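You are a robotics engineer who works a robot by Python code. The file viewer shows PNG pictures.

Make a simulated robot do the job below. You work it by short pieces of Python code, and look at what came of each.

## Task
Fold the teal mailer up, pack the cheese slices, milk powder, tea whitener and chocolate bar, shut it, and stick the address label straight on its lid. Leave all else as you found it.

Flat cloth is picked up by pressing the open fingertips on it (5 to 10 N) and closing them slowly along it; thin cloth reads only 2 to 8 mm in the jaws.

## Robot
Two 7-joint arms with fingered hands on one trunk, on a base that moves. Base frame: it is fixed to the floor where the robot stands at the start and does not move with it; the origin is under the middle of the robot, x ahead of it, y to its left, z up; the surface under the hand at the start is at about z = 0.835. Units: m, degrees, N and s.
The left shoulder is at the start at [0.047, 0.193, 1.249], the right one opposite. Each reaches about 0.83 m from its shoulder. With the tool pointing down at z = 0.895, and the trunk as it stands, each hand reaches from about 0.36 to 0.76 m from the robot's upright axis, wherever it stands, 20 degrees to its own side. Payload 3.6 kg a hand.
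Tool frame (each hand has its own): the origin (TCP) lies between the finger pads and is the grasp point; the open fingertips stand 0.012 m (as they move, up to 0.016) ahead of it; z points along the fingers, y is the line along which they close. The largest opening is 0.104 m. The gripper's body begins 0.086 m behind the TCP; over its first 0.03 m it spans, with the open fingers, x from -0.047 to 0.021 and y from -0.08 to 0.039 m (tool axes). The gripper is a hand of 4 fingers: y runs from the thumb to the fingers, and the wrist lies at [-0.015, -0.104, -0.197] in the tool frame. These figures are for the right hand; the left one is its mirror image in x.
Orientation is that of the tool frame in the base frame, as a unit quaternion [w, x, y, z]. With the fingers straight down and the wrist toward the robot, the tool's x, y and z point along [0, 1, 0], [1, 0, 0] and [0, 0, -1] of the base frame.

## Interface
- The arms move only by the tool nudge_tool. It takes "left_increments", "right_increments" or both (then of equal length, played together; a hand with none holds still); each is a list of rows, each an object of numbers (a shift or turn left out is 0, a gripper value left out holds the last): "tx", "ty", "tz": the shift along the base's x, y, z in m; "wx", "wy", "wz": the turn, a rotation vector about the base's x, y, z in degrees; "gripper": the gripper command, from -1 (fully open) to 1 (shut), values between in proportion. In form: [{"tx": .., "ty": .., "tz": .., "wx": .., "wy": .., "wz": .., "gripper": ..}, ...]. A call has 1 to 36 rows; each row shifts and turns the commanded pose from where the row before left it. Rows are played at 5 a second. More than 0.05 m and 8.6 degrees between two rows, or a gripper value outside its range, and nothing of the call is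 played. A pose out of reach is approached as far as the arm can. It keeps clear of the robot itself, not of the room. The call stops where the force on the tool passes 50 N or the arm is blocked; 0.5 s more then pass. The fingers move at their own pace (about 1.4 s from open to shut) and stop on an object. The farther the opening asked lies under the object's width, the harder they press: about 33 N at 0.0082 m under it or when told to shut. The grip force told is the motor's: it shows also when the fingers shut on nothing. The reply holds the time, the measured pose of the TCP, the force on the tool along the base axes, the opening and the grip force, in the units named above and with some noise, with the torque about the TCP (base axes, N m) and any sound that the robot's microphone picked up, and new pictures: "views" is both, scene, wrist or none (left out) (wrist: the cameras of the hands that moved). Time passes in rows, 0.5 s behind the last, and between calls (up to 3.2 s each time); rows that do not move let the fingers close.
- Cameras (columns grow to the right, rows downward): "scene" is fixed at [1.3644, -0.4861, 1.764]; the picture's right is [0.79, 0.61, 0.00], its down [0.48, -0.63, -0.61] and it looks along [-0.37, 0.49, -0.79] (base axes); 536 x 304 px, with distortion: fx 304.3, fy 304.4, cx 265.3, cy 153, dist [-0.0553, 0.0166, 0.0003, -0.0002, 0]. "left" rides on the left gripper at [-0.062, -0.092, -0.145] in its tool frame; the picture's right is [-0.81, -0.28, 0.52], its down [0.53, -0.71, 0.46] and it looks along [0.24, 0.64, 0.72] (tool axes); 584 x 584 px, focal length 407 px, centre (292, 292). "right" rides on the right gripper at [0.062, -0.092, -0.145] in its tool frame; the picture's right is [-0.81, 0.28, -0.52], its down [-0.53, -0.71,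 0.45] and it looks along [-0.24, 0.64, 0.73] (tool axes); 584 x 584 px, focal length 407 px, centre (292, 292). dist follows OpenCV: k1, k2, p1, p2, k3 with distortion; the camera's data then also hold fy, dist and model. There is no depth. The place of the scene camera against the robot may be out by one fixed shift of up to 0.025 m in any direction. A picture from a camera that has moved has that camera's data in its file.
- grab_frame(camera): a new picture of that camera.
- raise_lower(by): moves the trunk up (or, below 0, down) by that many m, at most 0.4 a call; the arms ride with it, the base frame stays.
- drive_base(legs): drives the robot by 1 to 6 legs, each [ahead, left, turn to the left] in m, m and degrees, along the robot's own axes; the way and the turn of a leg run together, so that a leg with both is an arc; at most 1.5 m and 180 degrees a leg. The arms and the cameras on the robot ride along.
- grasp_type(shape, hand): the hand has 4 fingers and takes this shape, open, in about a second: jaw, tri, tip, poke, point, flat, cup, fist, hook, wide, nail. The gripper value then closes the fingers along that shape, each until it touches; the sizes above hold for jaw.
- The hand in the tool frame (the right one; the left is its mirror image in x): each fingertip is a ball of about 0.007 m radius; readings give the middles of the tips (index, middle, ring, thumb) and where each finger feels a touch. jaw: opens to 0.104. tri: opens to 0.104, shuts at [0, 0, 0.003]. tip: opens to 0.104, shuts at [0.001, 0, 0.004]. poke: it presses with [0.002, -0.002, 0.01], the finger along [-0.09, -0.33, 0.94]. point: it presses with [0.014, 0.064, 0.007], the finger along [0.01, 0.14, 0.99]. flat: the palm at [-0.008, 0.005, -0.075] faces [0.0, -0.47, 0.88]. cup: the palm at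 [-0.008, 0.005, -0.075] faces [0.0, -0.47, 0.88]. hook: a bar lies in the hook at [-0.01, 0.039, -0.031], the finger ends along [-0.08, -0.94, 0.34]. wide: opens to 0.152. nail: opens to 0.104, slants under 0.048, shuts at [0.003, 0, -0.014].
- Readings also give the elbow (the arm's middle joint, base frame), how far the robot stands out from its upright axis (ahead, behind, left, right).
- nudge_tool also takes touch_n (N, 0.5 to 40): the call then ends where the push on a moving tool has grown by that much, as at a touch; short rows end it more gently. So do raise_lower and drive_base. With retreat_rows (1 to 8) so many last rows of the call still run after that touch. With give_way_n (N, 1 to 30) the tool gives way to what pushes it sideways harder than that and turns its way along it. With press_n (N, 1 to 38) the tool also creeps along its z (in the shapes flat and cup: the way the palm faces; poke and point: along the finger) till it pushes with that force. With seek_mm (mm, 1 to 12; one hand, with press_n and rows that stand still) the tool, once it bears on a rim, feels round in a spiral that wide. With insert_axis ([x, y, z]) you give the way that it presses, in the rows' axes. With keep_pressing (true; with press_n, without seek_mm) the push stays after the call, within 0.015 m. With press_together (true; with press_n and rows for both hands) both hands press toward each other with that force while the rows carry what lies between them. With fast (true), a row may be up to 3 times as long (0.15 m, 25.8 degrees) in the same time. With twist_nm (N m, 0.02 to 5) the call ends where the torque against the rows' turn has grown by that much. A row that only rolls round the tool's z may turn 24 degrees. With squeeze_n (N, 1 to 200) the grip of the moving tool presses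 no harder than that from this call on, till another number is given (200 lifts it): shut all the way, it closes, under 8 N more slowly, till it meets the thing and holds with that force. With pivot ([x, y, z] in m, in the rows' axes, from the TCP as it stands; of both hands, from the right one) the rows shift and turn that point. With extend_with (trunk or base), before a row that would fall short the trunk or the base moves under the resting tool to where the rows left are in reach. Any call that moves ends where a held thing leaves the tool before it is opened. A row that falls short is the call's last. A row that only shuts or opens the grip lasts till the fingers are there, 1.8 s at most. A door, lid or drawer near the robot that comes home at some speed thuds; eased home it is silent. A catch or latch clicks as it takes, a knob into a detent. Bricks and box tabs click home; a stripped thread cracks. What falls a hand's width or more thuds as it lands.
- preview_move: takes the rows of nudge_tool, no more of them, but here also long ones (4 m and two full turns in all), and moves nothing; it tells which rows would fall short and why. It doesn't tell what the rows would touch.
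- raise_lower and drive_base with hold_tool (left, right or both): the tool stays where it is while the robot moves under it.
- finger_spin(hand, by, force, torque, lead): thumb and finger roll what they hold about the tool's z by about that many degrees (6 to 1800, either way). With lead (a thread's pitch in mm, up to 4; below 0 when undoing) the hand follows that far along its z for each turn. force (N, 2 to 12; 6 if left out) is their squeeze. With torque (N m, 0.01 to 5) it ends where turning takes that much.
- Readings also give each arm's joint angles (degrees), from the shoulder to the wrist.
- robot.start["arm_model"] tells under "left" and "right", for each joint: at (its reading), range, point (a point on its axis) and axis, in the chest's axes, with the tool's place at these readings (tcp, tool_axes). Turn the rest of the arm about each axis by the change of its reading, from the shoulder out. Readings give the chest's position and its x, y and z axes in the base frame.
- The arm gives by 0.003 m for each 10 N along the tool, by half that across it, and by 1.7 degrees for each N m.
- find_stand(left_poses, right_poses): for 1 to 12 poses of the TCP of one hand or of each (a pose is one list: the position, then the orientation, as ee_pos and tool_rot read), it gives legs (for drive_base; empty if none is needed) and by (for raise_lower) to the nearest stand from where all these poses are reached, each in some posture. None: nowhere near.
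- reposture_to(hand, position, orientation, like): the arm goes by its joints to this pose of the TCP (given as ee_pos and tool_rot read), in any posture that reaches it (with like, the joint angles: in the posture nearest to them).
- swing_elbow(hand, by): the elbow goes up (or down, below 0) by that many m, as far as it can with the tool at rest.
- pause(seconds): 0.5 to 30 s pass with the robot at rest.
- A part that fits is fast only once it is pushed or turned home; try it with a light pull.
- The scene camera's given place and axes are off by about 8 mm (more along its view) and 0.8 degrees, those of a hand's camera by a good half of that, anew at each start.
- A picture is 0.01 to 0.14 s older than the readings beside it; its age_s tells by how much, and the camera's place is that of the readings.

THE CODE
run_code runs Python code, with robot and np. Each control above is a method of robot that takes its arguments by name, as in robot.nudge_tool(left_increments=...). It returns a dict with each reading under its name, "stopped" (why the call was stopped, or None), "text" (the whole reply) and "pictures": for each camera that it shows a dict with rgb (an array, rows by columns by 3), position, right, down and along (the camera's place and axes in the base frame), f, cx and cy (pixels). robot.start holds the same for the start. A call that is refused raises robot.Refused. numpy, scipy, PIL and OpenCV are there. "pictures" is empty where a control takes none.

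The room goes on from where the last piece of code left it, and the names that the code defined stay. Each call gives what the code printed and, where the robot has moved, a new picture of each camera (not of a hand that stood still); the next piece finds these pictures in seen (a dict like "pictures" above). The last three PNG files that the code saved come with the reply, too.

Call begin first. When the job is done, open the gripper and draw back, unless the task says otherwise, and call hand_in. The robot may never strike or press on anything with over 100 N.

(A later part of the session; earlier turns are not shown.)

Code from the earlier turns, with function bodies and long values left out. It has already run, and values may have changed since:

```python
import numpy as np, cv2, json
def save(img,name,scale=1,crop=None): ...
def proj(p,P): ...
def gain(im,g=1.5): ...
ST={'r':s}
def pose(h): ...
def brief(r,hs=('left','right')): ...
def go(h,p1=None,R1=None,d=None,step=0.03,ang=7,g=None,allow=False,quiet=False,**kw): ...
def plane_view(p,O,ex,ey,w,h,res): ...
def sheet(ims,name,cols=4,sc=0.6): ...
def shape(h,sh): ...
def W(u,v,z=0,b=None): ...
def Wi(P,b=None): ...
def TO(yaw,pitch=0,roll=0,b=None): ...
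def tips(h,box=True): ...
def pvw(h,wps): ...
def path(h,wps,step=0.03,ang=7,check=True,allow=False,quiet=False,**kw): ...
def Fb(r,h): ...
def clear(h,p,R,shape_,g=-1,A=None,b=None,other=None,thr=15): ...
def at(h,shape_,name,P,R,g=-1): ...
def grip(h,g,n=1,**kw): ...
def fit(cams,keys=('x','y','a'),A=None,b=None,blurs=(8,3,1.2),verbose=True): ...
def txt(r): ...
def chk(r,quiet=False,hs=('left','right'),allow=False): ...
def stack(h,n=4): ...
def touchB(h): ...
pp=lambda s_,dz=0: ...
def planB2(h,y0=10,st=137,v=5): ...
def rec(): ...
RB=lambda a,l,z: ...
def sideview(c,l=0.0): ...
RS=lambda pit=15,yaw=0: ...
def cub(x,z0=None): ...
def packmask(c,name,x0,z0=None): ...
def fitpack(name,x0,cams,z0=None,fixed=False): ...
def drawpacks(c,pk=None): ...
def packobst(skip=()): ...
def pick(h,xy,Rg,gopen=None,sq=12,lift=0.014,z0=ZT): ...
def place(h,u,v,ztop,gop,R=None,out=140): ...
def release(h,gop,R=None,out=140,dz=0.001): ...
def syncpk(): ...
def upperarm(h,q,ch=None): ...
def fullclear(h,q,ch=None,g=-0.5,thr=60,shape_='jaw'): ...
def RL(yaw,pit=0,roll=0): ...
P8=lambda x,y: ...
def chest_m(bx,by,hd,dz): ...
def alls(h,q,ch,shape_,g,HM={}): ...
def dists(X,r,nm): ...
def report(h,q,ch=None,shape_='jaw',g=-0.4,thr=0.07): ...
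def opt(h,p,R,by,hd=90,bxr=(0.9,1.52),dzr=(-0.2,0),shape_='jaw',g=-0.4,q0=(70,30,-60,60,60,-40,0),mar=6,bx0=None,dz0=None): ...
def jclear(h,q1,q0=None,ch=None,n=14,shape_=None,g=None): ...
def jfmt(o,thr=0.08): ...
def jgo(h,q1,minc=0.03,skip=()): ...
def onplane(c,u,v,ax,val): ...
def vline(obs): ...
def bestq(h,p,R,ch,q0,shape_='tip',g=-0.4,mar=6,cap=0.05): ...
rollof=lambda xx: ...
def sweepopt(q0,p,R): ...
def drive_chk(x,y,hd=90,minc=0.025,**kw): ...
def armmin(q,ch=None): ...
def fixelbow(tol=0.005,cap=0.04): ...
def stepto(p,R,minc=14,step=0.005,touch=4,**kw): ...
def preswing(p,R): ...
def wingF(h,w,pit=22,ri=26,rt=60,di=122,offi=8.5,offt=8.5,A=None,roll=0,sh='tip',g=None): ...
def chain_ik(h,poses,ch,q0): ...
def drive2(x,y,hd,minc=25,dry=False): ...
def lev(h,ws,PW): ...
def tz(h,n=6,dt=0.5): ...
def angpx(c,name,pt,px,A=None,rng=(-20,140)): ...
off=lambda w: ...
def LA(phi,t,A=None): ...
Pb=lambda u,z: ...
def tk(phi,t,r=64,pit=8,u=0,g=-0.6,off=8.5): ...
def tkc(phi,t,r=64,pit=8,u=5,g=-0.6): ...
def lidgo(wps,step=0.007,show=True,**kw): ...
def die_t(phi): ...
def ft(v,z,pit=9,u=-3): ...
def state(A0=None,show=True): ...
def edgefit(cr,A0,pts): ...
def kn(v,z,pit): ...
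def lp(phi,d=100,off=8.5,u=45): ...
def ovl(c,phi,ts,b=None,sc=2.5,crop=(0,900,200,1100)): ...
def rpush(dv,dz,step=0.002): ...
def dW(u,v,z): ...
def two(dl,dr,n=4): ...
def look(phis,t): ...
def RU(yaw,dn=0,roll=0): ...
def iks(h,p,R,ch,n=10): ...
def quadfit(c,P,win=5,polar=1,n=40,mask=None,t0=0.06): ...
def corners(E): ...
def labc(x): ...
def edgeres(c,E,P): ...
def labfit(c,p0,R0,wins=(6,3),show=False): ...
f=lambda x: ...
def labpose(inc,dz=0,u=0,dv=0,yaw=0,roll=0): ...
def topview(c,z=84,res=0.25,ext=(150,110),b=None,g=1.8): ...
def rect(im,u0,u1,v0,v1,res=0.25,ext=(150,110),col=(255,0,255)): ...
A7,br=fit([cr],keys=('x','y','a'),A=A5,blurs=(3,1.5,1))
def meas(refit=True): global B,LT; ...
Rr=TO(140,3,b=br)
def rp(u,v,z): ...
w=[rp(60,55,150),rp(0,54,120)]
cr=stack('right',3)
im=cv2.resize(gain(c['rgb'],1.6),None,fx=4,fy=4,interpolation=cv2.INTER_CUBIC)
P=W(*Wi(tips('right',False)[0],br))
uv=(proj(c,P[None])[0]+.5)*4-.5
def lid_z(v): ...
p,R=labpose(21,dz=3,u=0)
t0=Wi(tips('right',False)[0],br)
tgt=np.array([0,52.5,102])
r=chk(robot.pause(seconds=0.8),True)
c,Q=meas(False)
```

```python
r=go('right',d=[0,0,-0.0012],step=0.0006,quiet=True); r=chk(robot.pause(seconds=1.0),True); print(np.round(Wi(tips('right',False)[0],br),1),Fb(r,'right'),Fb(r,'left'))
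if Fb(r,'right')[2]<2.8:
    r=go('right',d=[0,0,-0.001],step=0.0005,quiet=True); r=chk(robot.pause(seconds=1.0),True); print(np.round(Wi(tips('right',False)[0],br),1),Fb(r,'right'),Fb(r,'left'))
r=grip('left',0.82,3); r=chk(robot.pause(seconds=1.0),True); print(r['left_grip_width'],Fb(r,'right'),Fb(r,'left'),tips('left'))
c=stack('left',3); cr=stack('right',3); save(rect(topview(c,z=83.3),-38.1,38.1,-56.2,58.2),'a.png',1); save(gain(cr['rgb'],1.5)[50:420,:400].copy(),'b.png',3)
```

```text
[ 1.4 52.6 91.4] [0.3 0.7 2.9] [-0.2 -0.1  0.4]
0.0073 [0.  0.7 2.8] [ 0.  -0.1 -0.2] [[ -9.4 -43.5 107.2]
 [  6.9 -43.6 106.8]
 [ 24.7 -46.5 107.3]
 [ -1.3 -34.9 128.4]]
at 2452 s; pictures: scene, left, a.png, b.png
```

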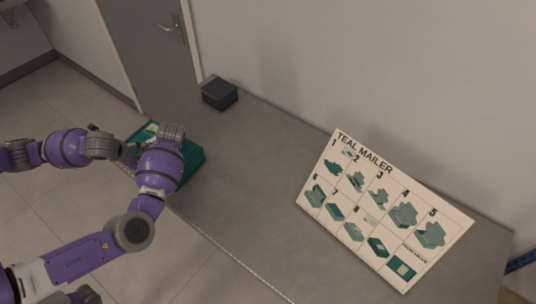

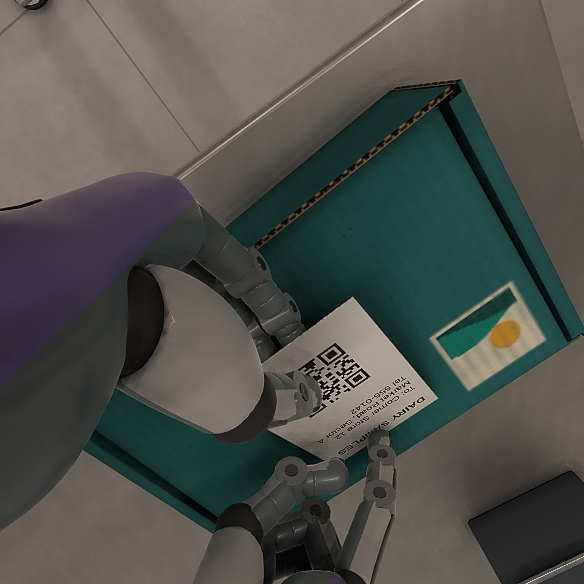

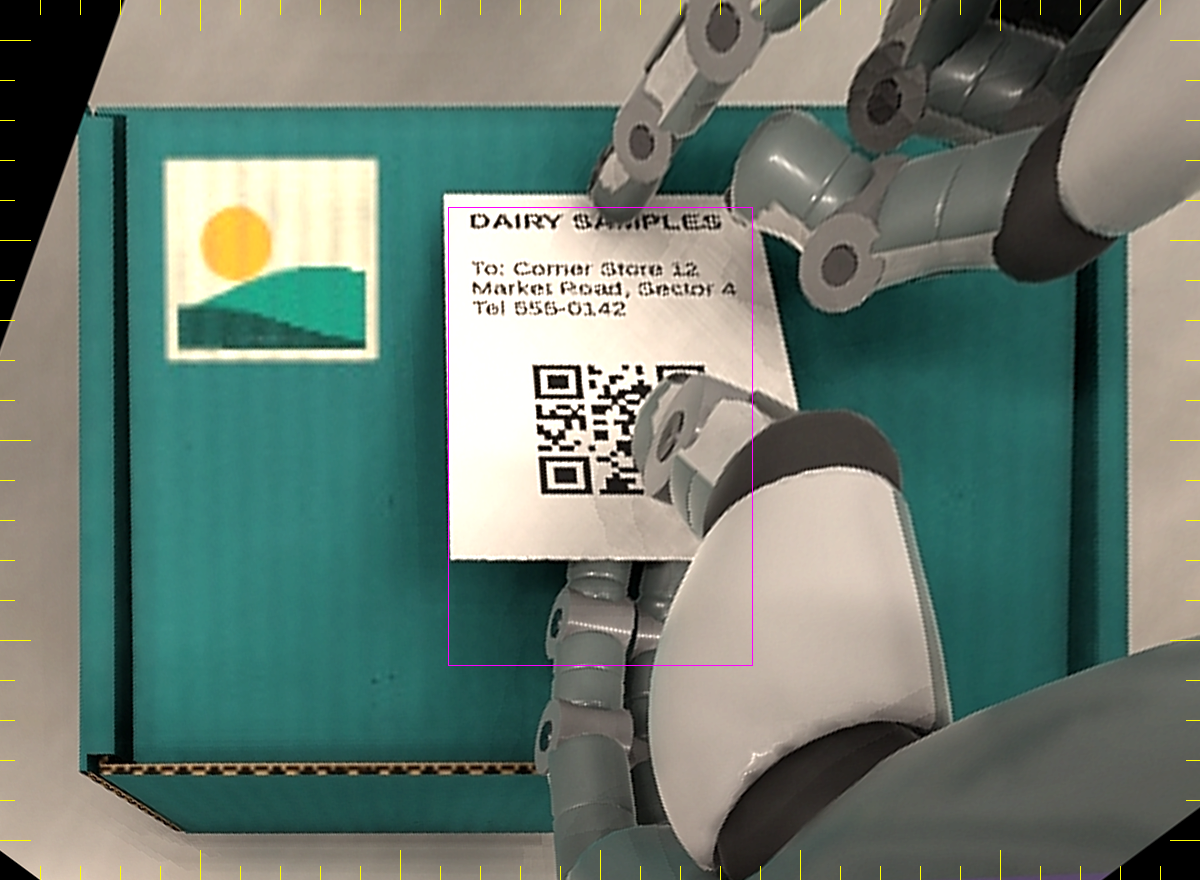

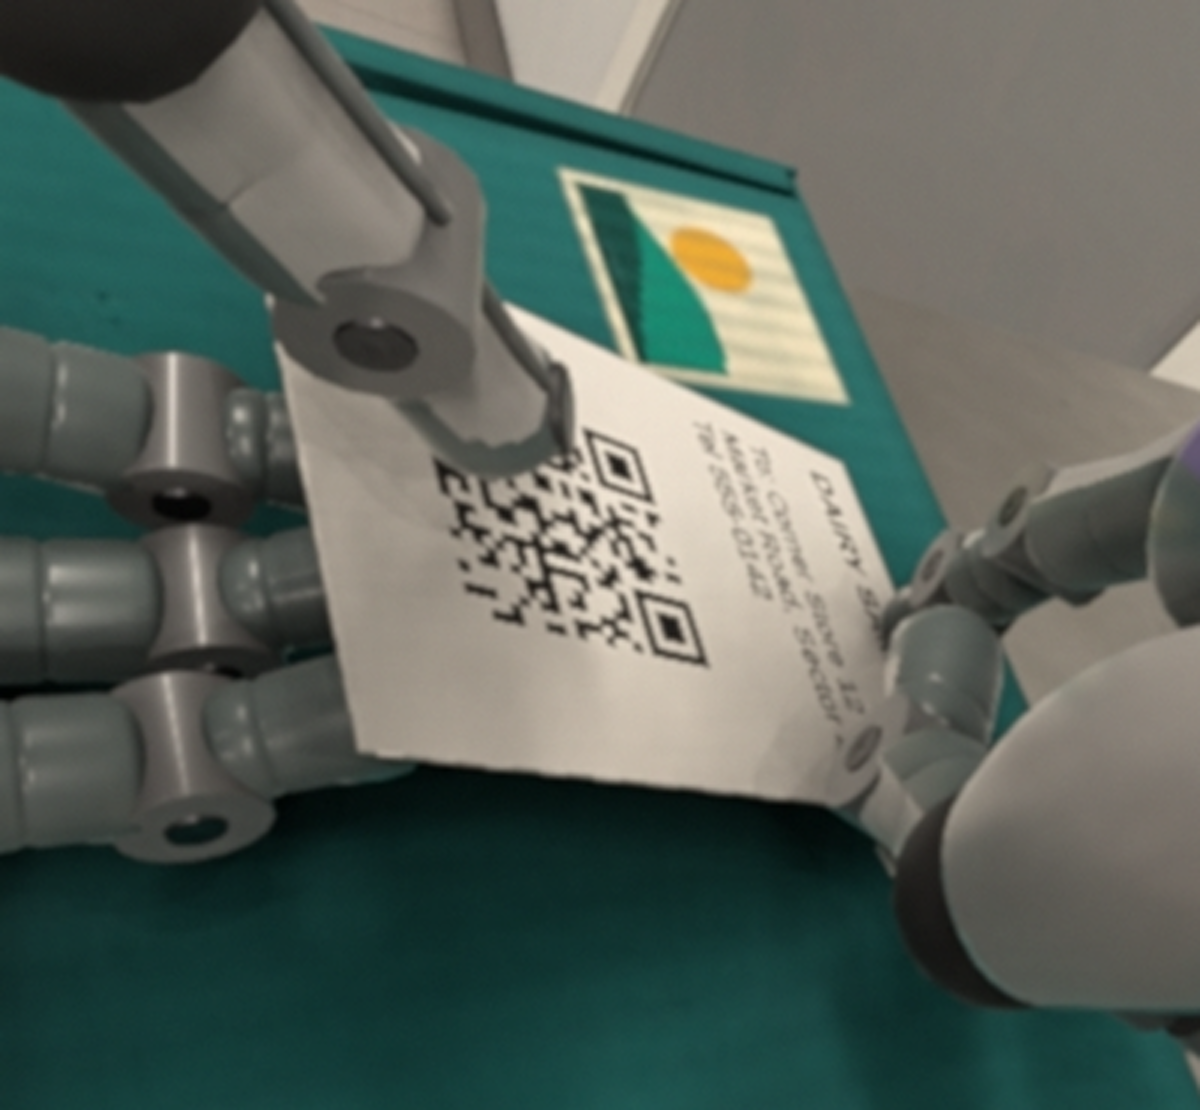

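```python
r=go('left',d=dW(0,-14,0.5),step=0.002,quiet=True,touch_n=2,allow=True); print(r.get('stopped')); r=chk(robot.pause(seconds=0.6),True); print(Fb(r,'right'),Fb(r,'left'),tips('left')[1])
c1=stack('left',1)
r=go('left',d=dW(0,-22,0.5),step=0.002,quiet=True,touch_n=2,allow=True); print(r.get('stopped')); r=chk(robot.pause(seconds=1.0),True); print(Fb(r,'right'),Fb(r,'left'),tips('left')[1])
c=stack('left',3); cr=stack('right',3); save(rect(topview(c,z=82.5),-38.1,38.1,-56.2,58.2),'a.png',1); save(gain(cr['rgb'],1.5)[50:420,:400].copy(),'b.png',3)
```

```text
None
[-0.2  0.5  2. ] [-0.   0.1 -0.3] [  6.9 -57.5 107.7]
None
[ 0.3 -0.5  0.7] [0.  0.2 0.3] [  7.7 -79.7 105.3]
at 2459 s; pictures: scene, right, left, a.png, b.png
```

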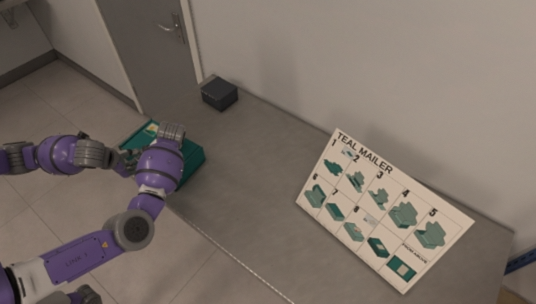

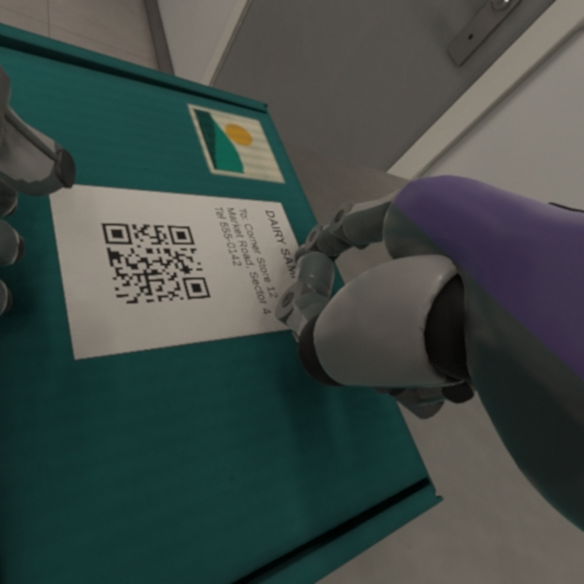

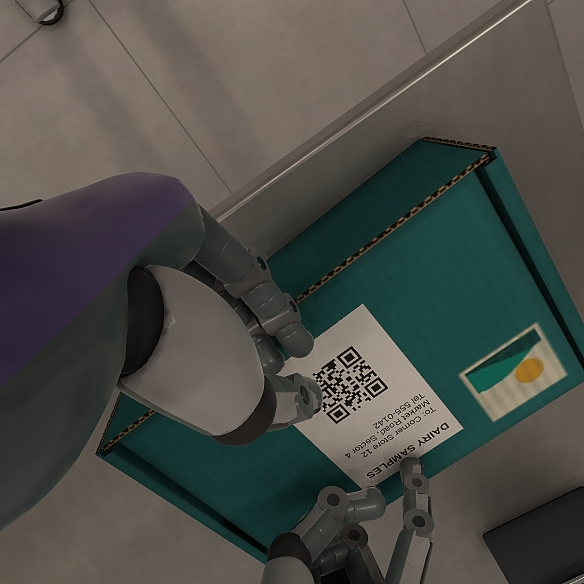

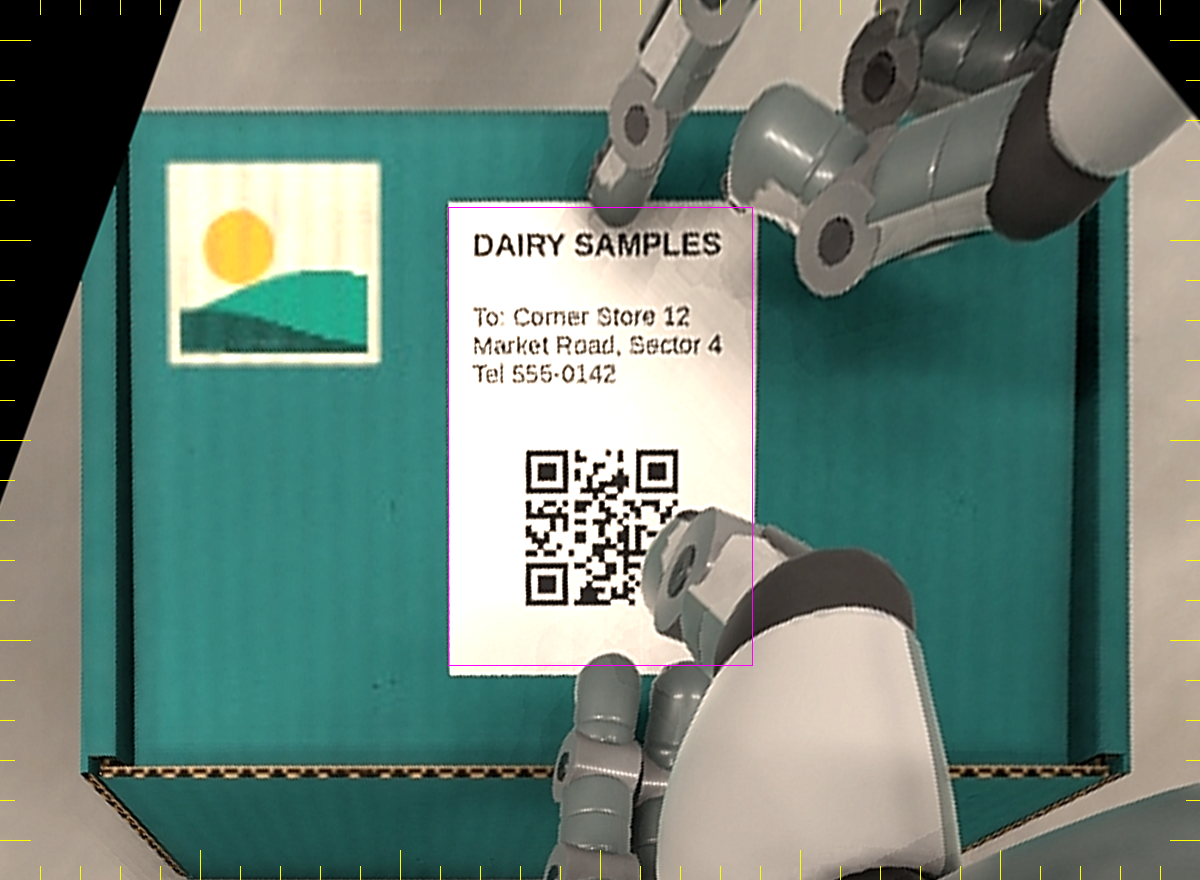

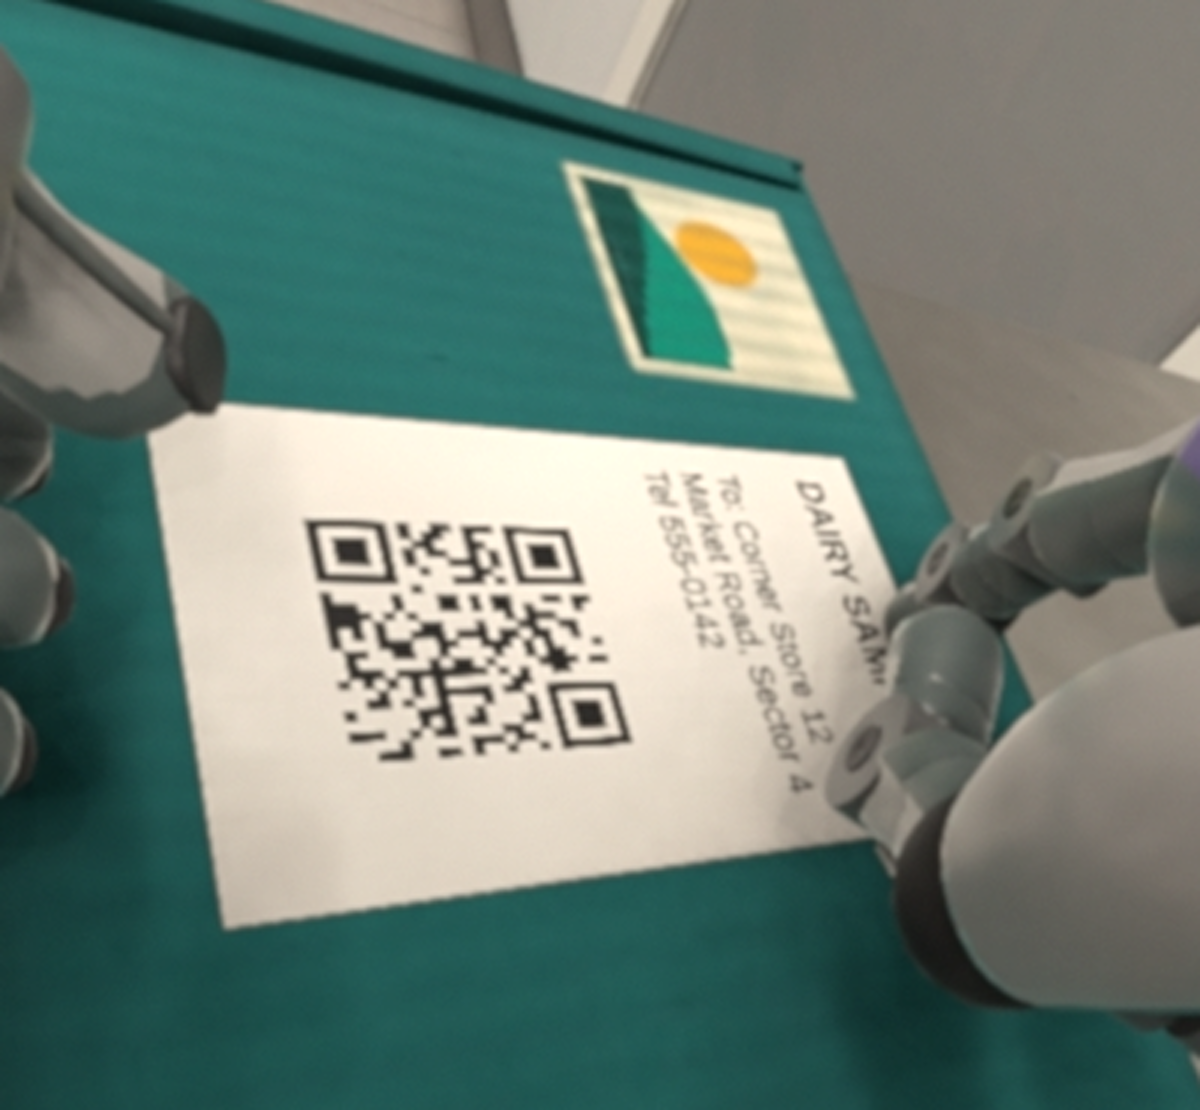

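```python
p0,R0=pose('left')
w=[(p0+dW(-10,-10,25),R0),(W(-110,-95,185),RU(75,16))]
print(pvw('left',w)); path('left',w,step=0.012,ang=3,quiet=True)
for uv in ((-30,-50),(30,-50),(-30,50),(0,0)):
    pr=rp(uv[0],uv[1],92); print(uv,[a for a in clear('right',*pr,'point',-1,other=(*pose('left'),'jaw',0.8),thr=60) if a[1]=='other'][:2])
print(pvw('right',[rp(-30,52,95),rp(30,52,95),rp(30,-50,95),rp(-30,-50,95)]))
```

```text
every row is in reach
(-30, -50) []
(30, -50) []
(-30, 50) []
(0, 0) []
every row is in reach
at 2461 s; pictures: scene, left
```

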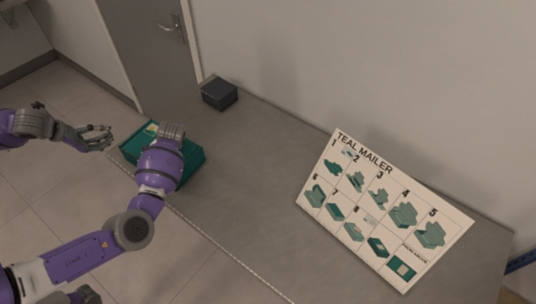

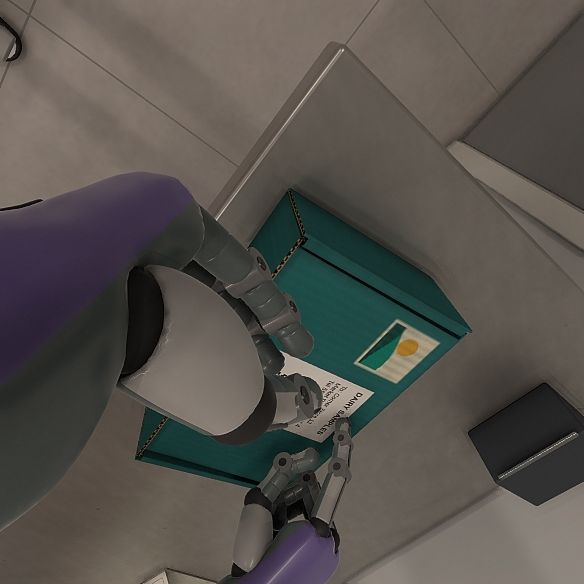

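```python
def dab(u,v,F=6.0):
    t0=Wi(tips('right',False)[0],br)
    if t0[2]<96: go('right',d=[0,0,(99-t0[2])/1000],step=0.004,quiet=True)
    p,R=rp(u,v,lid_z(v)+13); go('right',p,R,step=0.012,quiet=True)
    r=robot.nudge_tool(right_increments=[{'tz':-0.001}]*12,touch_n=F); ST['r']=r
    r=chk(robot.pause(seconds=0.8),True); f=Fb(r,'right')
    k=0
    while f[2]<F-0.7 and k<3:
        go('right',d=[0,0,-0.0008],quiet=True); r=chk(robot.pause(seconds=0.8),True); f=Fb(r,'right'); k+=1
    t=Wi(tips('right',False)[0],br); print((u,v),'F',f,'tip',np.round(t,1),k)
    go('right',d=[0,0,0.010],step=0.004,quiet=True)
for v in (50,33,16,0,-16,-33,-49): dab(0,v)
```

```text
(0, 50) F [ 1.  -0.2  5.4] tip [-1.8 51.1 87.8] 3
(0, 33) F [ 0.3 -1.   4.7] tip [-1.2 34.4 87.8] 3
(0, 16) F [ 0.9 -0.2  5.9] tip [-1.3 16.2 87.9] 2
(0, 0) F [ 0.5 -0.8  4. ] tip [-0.2  0.4 86. ] 3
(0, -16) F [ 0.  -0.1  6. ] tip [ -1.5 -13.5  85.2] 2
(0, -33) F [0.1 0.1 3.7] tip [ -2.1 -32.3  85.7] 3
(0, -49) F [ 1.1 -0.4  5.1] tip [ -2.1 -48.7  86.4] 3
at 2530 s; pictures: scene, right
```

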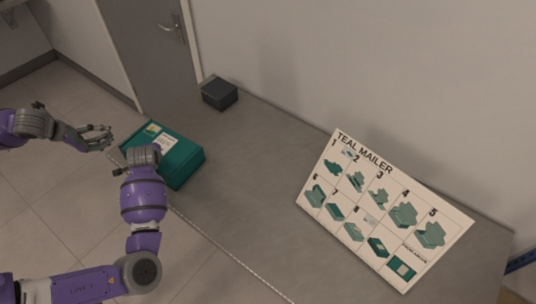

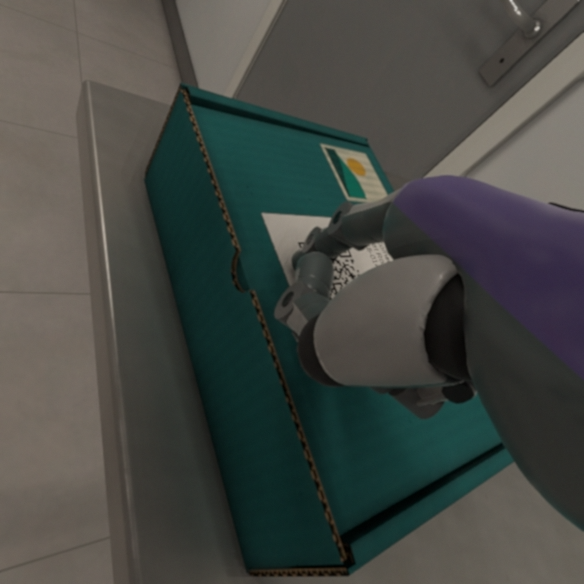

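```python
def dab(u,v,F=8.0):
    p,R=rp(u,v,lid_z(v)+12); go('right',p,R,step=0.012,quiet=True)
    r=robot.nudge_tool(right_increments=[{'tz':-0.0015}]*9,touch_n=F); ST['r']=r
    r=chk(robot.pause(seconds=0.8),True); f=Fb(r,'right'); k=0
    while f[2]<F-1.5 and k<3:
        go('right',d=[0,0,-0.001],quiet=True); r=chk(robot.pause(seconds=0.8),True); f=Fb(r,'right'); k+=1
    t=Wi(tips('right',False)[0],br); print((u,v),'F',f,'tip',np.round(t,1),k,[x is not None for x in touchB('right')])
    go('right',d=[0,0,0.014],step=0.004,quiet=True)
go('right',d=[0,0,0.004],quiet=True)
for v in (50,25,0,-25,-49):
    for u in ((-28,29) if v in (50,0,-49) else (29,-28)): dab(u,v)
c=stack('right',2); save(gain(c['rgb'],1.4),'a.png',2)
```

```text
(-28, 50) F [ 1.1 -1.2  5.4] tip [-28.7  50.1  89.4] 3 [True, False, False, False]
(29, 50) F [ 0.3 -0.7  6.3] tip [28.6 52.5 88.7] 3 [True, False, False, False]
(29, 25) F [ 2.9 -1.6  6.5] tip [29.  27.1 88.2] 0 [True, False, False, False]
(-28, 25) F [ 1.1 -2.5  7. ] tip [-28.   24.6  87.2] 0 [True, False, False, False]
(-28, 0) F [ 1.4 -0.5  4.5] tip [-28.2   2.2  86.2] 3 [True, False, False, False]
(29, 0) F [ 2.3 -0.5  5.9] tip [27.9  2.8 87.1] 3 [True, False, False, False]
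(29, -25) F [ 0.7 -1.1  7.6] tip [ 28.3 -24.2  86.5] 3 [True, False, False, False]
(-28, -25) F [ 1.  -0.3  6.5] tip [-29.2 -24.   85.8] 3 [True, False, False, False]
(-28, -49) F [ 1.3 -1.1  7. ] tip [-30.1 -48.2  85.6] 3 [True, False, False, False]
(29, -49) F [ 2.3 -1.1  7.6] tip [ 29.1 -46.8  84.9] 1 [True, False, False, False]
at 2617 s; pictures: scene, right, a.png
```

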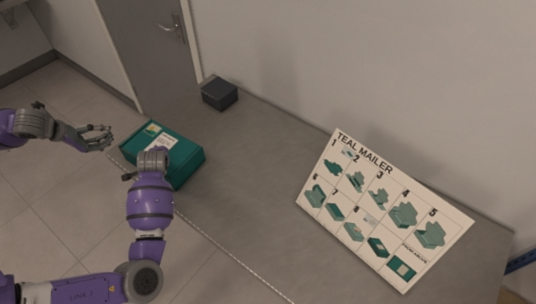

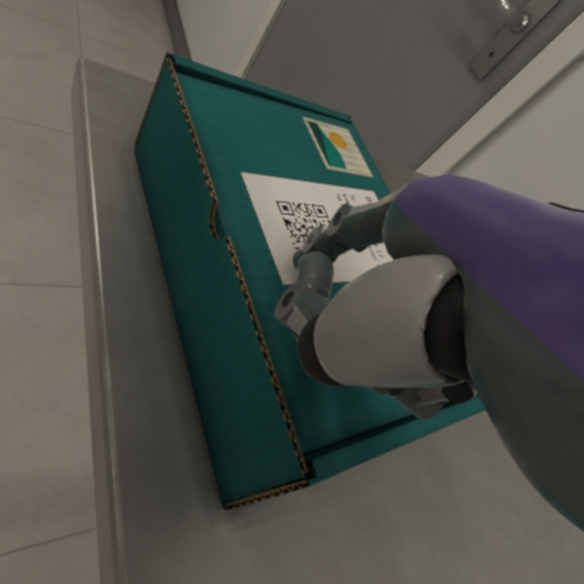

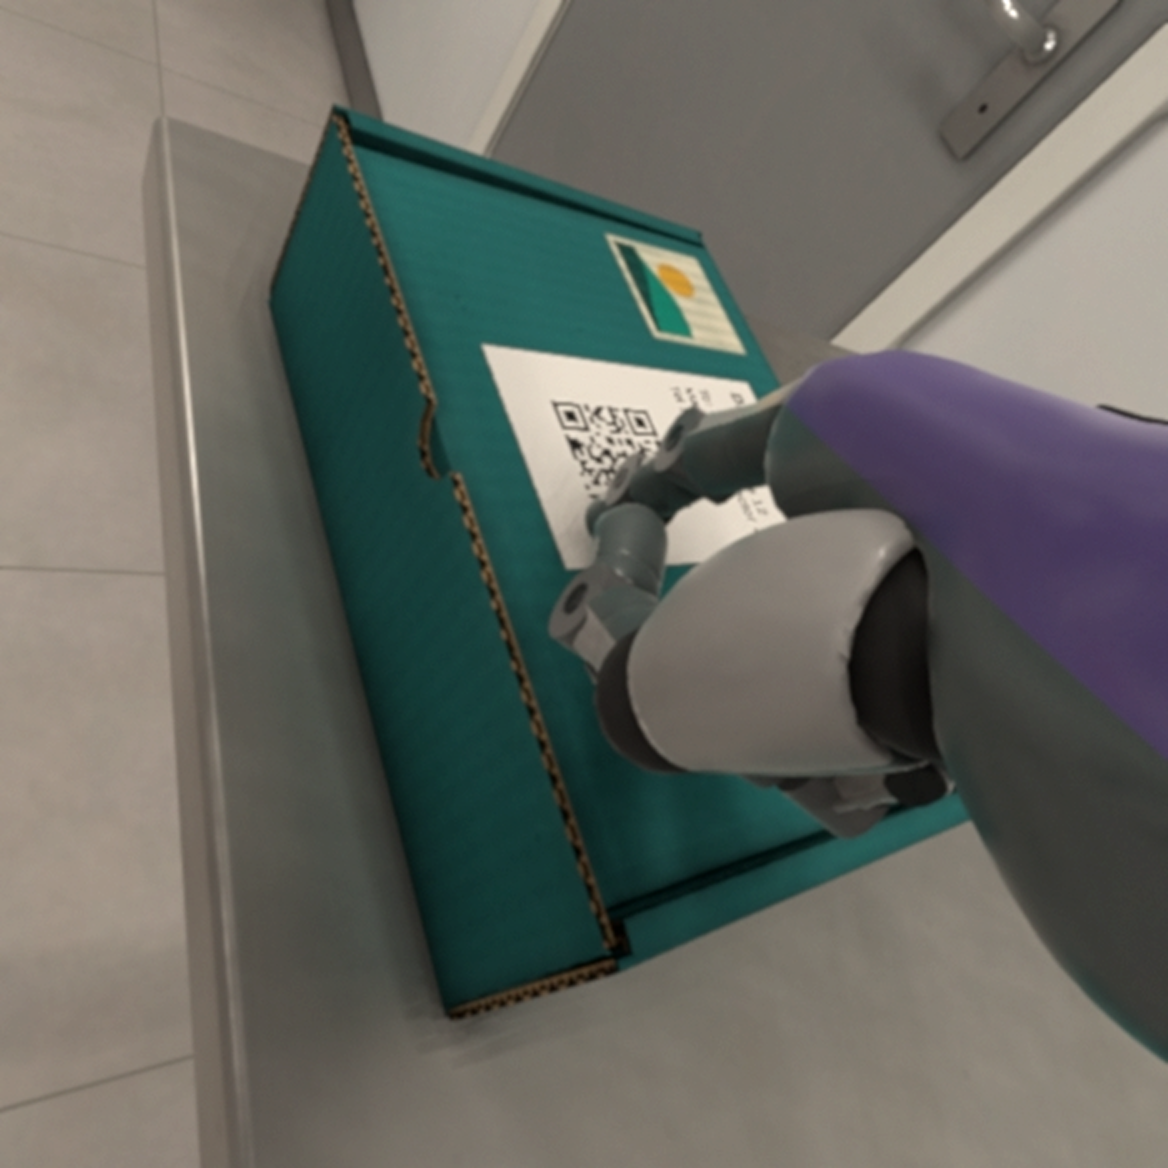

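```python
def labmeas(h,b,z=81.5):
    c=stack(h,3); im=plane_view(c,W(-150,110,z,b),W(1,0,0,b)-W(0,0,0,b),W(0,-1,0,b)-W(0,0,0,b),300,220,0.25); return c,im
p,R=rp(20,-30,lid_z(-30)+12); go('right',p,R,step=0.01,quiet=True)
r=robot.nudge_tool(right_increments=[{'tz':-0.0007}]*14,touch_n=1.8); ST['r']=r; r=chk(robot.pause(seconds=0.8),True); print(Fb(r,'right'),np.round(Wi(tips('right',False)[0],br),1))
if Fb(r,'right')[2]<1.2:
    go('right',d=[0,0,-0.001],quiet=True); r=chk(robot.pause(seconds=0.8),True); print(Fb(r,'right'))
ca=stack('left',3)
for i in range(2):
    go('right',d=dW(0,6,0.15),step=0.002,quiet=True); r=chk(robot.pause(seconds=0.6),True); print(Fb(r,'right'),np.round(Wi(tips('right',False)[0],br),1))
cb=stack('left',3)
go('right',d=[0,0,0.02],step=0.005,quiet=True)
a=gain(ca['rgb'],1.4)[180:520,200:500]; b_=gain(cb['rgb'],1.4)[180:520,200:500]
df=np.clip(np.abs(a.astype(int)-b_.astype(int))*3,0,255).astype(np.uint8)
sheet([a,b_,df],'a.png',3,1.9)
```

```text
[ 0.3 -0.4  1. ] [ 18.8 -28.7  86. ]
[ 0.1 -0.5  0.9]
[-0.1 -0.3  0.4] [ 16.7 -20.7  88.6]
[-0.1 -0.8  1.1] [ 19.7 -17.9  86.5]
at 2628 s; pictures: scene, right, a.png
```

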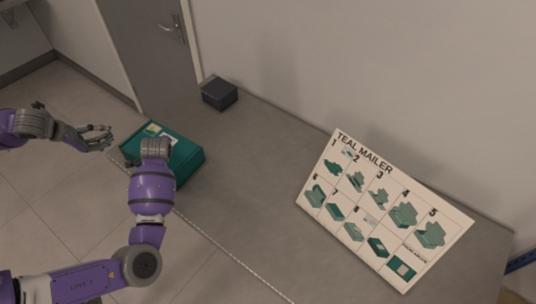

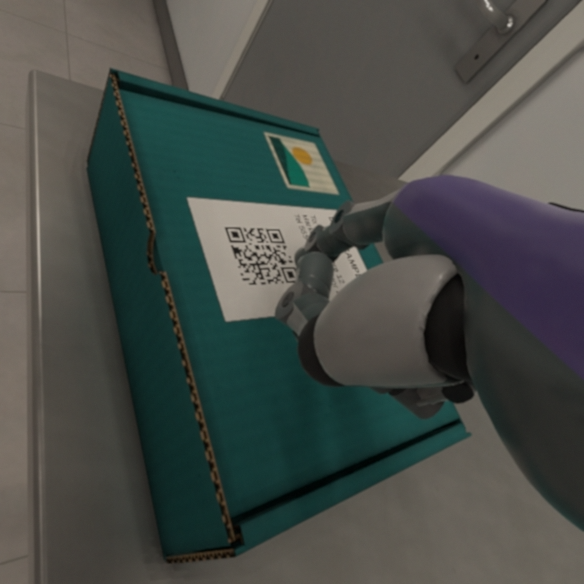

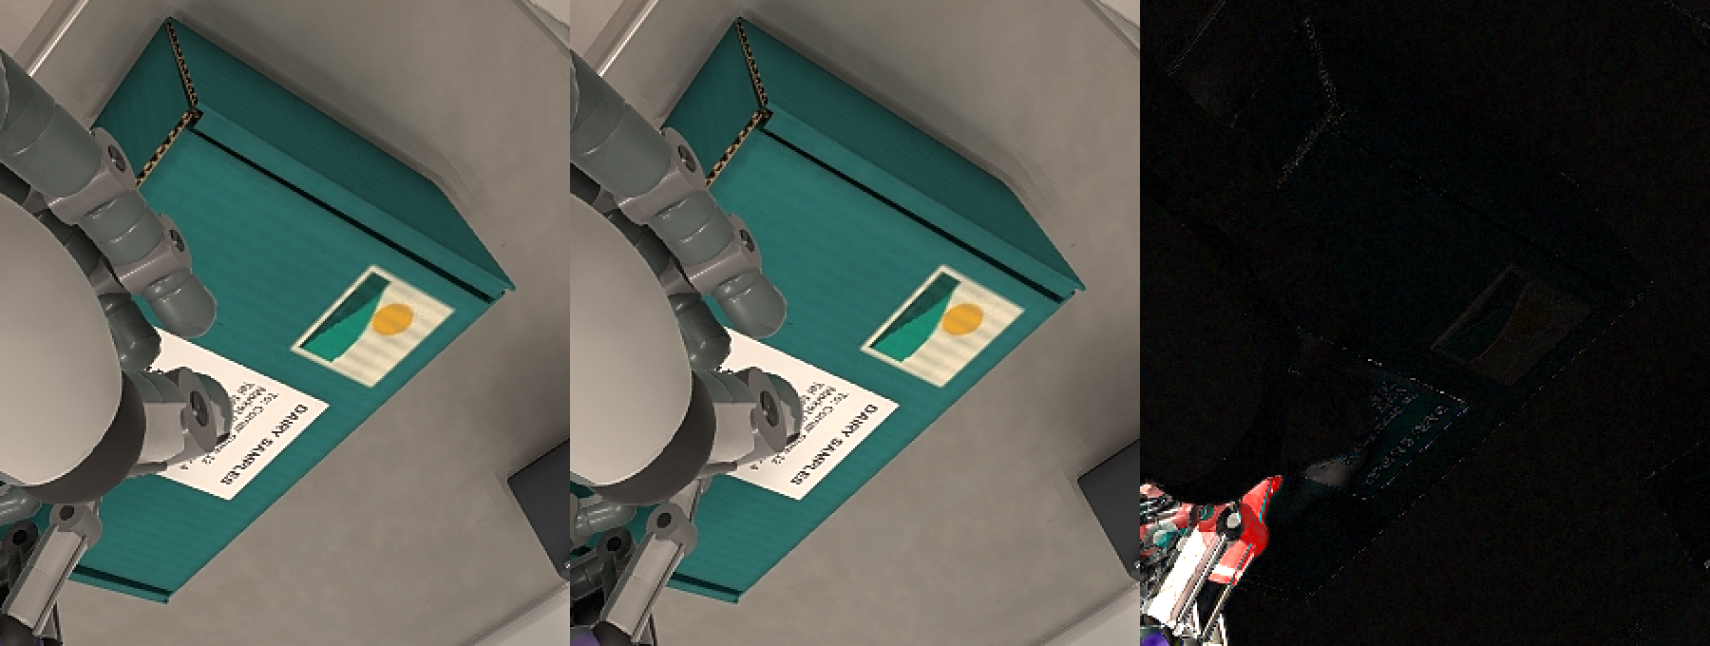

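```python
go('right',d=[0,0,0.035],step=0.012,quiet=True)
shape('right','jaw'); grip('right',0.8,4)
Rr2=TO(115,0,b=br)
def rq(u,v,z): return (W(u,v,z,br)-Rr2@[-0.003,0,0.004],Rr2)
print(pvw('right',[rq(0,0,130),rq(-15,48,95),rq(15,48,95),rq(15,-45,95),rq(-15,-45,95)]))
print([[a for a in clear('right',*rq(u,v,90),'jaw',0.8,other=(*pose('left'),'jaw',0.8),thr=60) if a[1]=='other'][:2] for u,v in ((-15,-45),(-15,48))])
```

```text
every row is in reach
[[(56, 'other', 'cam')], []]
at 2632 s; pictures: scene, right
```

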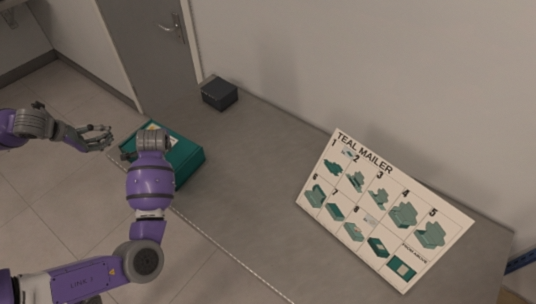

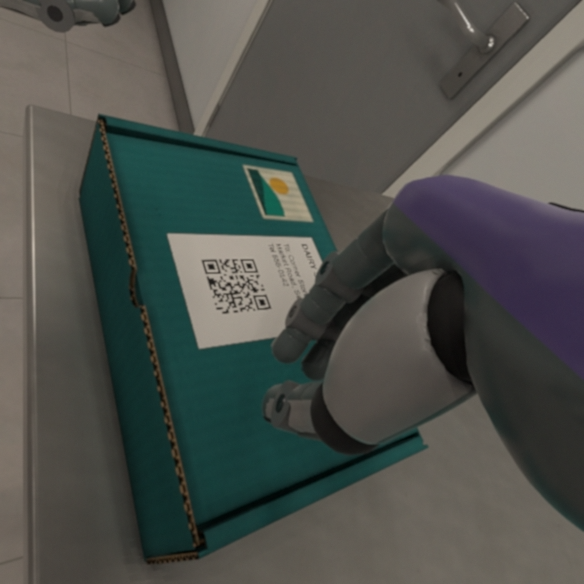

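```python
grip('right',1.0,4,squeeze_n=10)
go('right',*rq(0,10,125),step=0.012,ang=4,quiet=True)
def dab2(u,v,F=11.0):
    go('right',*rq(u,v,lid_z(v)+12),step=0.012,quiet=True)
    r=robot.nudge_tool(right_increments=[{'tz':-0.001}]*13,touch_n=F); ST['r']=r
    r=chk(robot.pause(seconds=1.2),True); f=Fb(r,'right')
    print((u,v),'F',f,'z',np.round(Wi(tips('right',False),br)[:,2],1))
    go('right',d=[0,0,0.014],step=0.004,quiet=True)
for u,v in ((-17,43),(17,43),(17,15),(-17,15),(-17,-14),(17,-14),(17,-42),(-17,-42)): dab2(u,v)
go('right',d=[0,0,0.03],step=0.01,quiet=True)
```

```text
(-17, 43) F [-0.4  0.7  2.5] z [91.8 93.1 95.2 93.5]
(17, 43) F [-0.2  0.5  2.8] z [91.2 92.5 94.8 92.9]
(17, 15) F [-0.1  0.7  2.6] z [90.2 91.3 93.5 91.7]
(-17, 15) F [-0.2  0.6  2.4] z [90.1 91.2 93.4 92.2]
(-17, -14) F [-0.1  0.6  2.2] z [89.  90.1 92.3 91.1]
(17, -14) F [-0.2  0.8  2.6] z [89.  90.1 92.2 91.1]
(17, -42) F [0.2 0.3 2.1] z [89.2 90.3 92.5 90.5]
(-17, -42) F [-0.5  0.9  2.4] z [88.4 89.5 91.6 89.7]
at 2688 s; pictures: scene, right
```

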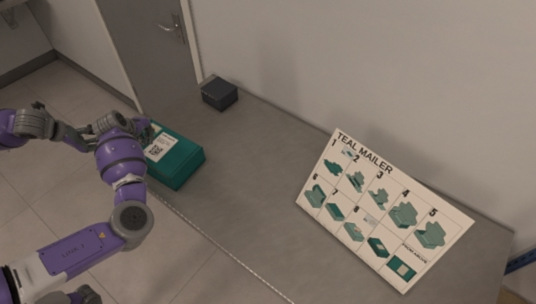

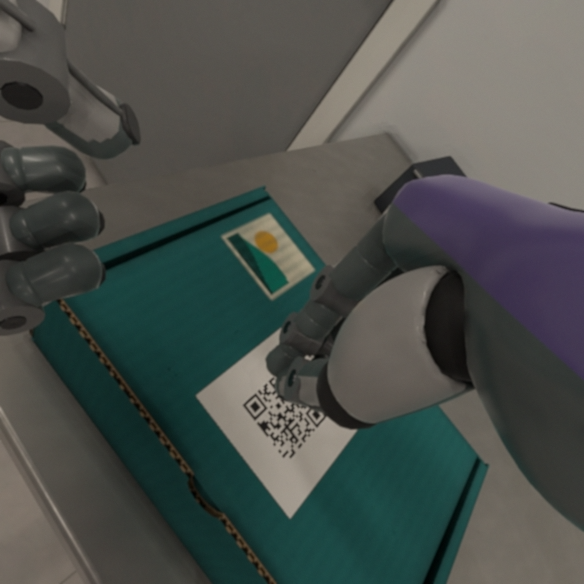

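```python
p0,R0=pose('left'); w=[(p0+dW(-70,0,10),R0)]; print(pvw('left',w)); path('left',w,step=0.02,quiet=True)
def dab3(u,v,F=10.0):
    go('right',*rq(u,v,lid_z(v)+16),step=0.012,quiet=True); go('right',*rq(u,v,lid_z(v)+9.5),step=0.003,quiet=True)
    r=robot.nudge_tool(right_increments=[{'tz':0.0}]*10,press_n=F); ST['r']=r
    print((u,v),'F',r['right_wrist_force'],r.get('right_mean force'),'z',np.round(Wi(tips('right',False),br)[:,2],1),r.get('stopped'))
    go('right',d=[0,0,0.014],step=0.004,quiet=True)
dab3(-17,43); dab3(17,43)
```

```text
every row is in reach
(-17, 43) F [2.5, 0.5, 10.3] [0.9, -0.06, 8.61] z [89.6 90.9 93.  91.1] None
(17, 43) F [0.6, -0.1, 7.7] [0.91, 0.09, 8.84] z [91.6 93.4 95.2 93.4] None
at 2701 s; pictures: scene, right, left
```

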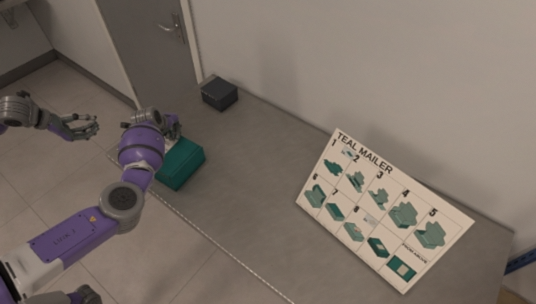

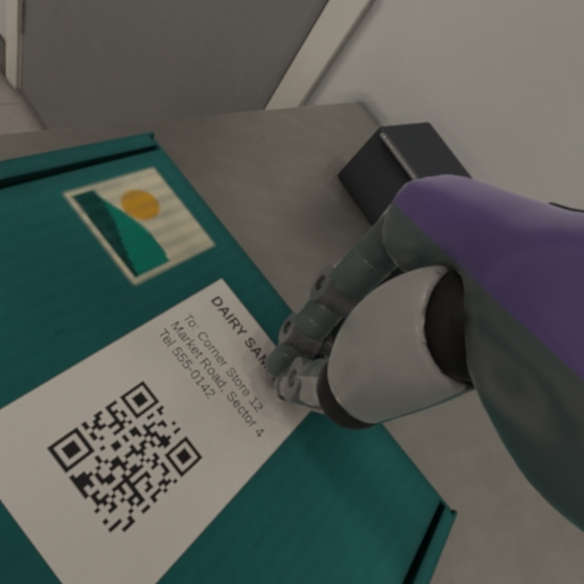

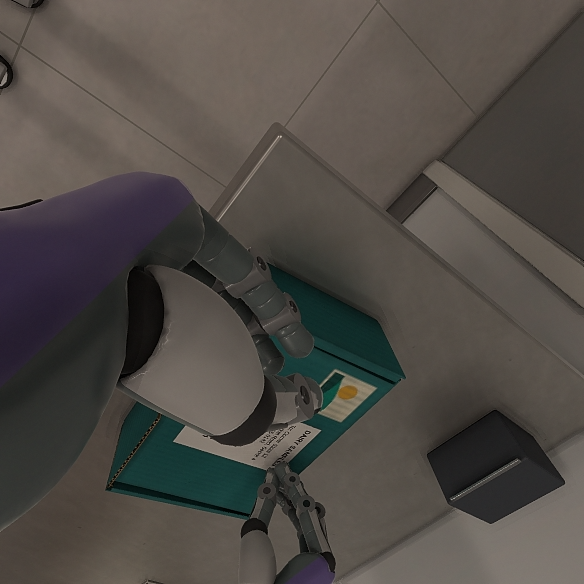

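```python
for u,v in ((0,29),(17,15),(-17,15),(0,0),(-17,-14),(17,-14),(0,-28),(17,-43),(-17,-43)): dab3(u,v)
w=[rq(0,-30,140),rq(110,-20,200)]; print(pvw('right',w)); path('right',w,step=0.02,ang=4,quiet=True)
r=chk(robot.pause(seconds=1),True)
cr=stack('right',3); A8,b8=fit([cr],keys=('x','y','a'),b=br,blurs=(3,1.5,1))
save(rect(topview(cr,z=82.5,b=b8,g=1.4),-38.1,38.1,-56.2,58.2),'a.png',1)
```

```text
(0, 29) F [1.3, -0.7, 10.2] [1.17, -0.54, 9.22] z [89.7 89.7 92.6 90.7] None
(17, 15) F [1.7, -1.7, 9.7] [1.13, -0.37, 8.92] z [91.1 91.9 94.  91.9] None
(-17, 15) F [0.5, 0.5, 9.9] [0.86, 0.46, 8.79] z [89.4 91.2 93.1 91.2] None
(0, 0) F [1.5, 0.2, 9.9] [1.02, 0.36, 9.08] z [90.2 91.2 93.2 91.1] None
(-17, -14) F [2.0, -1.0, 10.7] [1.62, -0.12, 8.94] z [88.6 89.4 91.3 89.4] None
(17, -14) F [0.3, 0.1, 9.4] [1.0, -0.18, 8.84] z [88.6 89.3 91.4 89.2] None
(0, -28) F [1.5, 0.6, 10.5] [1.21, 0.01, 8.15] z [88.6 88.5 90.4 88.5] None
(17, -43) F [1.4, -0.9, 12.2] [1.06, 0.42, 8.84] z [88.6 89.2 91.2 89.2] None
(-17, -43) F [1.9, -0.7, 10.5] [1.0, 0.24, 8.78] z [88.8 88.9 90.9 88.9] None
every row is in reach
fit [ 0.6295 -0.1685  5.0211] {'front': 90.0, 'back': 90.0, 'wR': 91.0, 'lid': 91.8, 'efL': 90.0, 'efR': 90.0, 'ebR': 90.0, 'sR': 90.0, 'ebL': 90.0, 'sL': 90.0, 'tL': 88.0, 'iL': 92.0, 'tR': 90.0, 'iR': 90.0, 'tuck': 89.0, 'wL': 92.5}
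at 2751 s; pictures: scene, right, a.png
```

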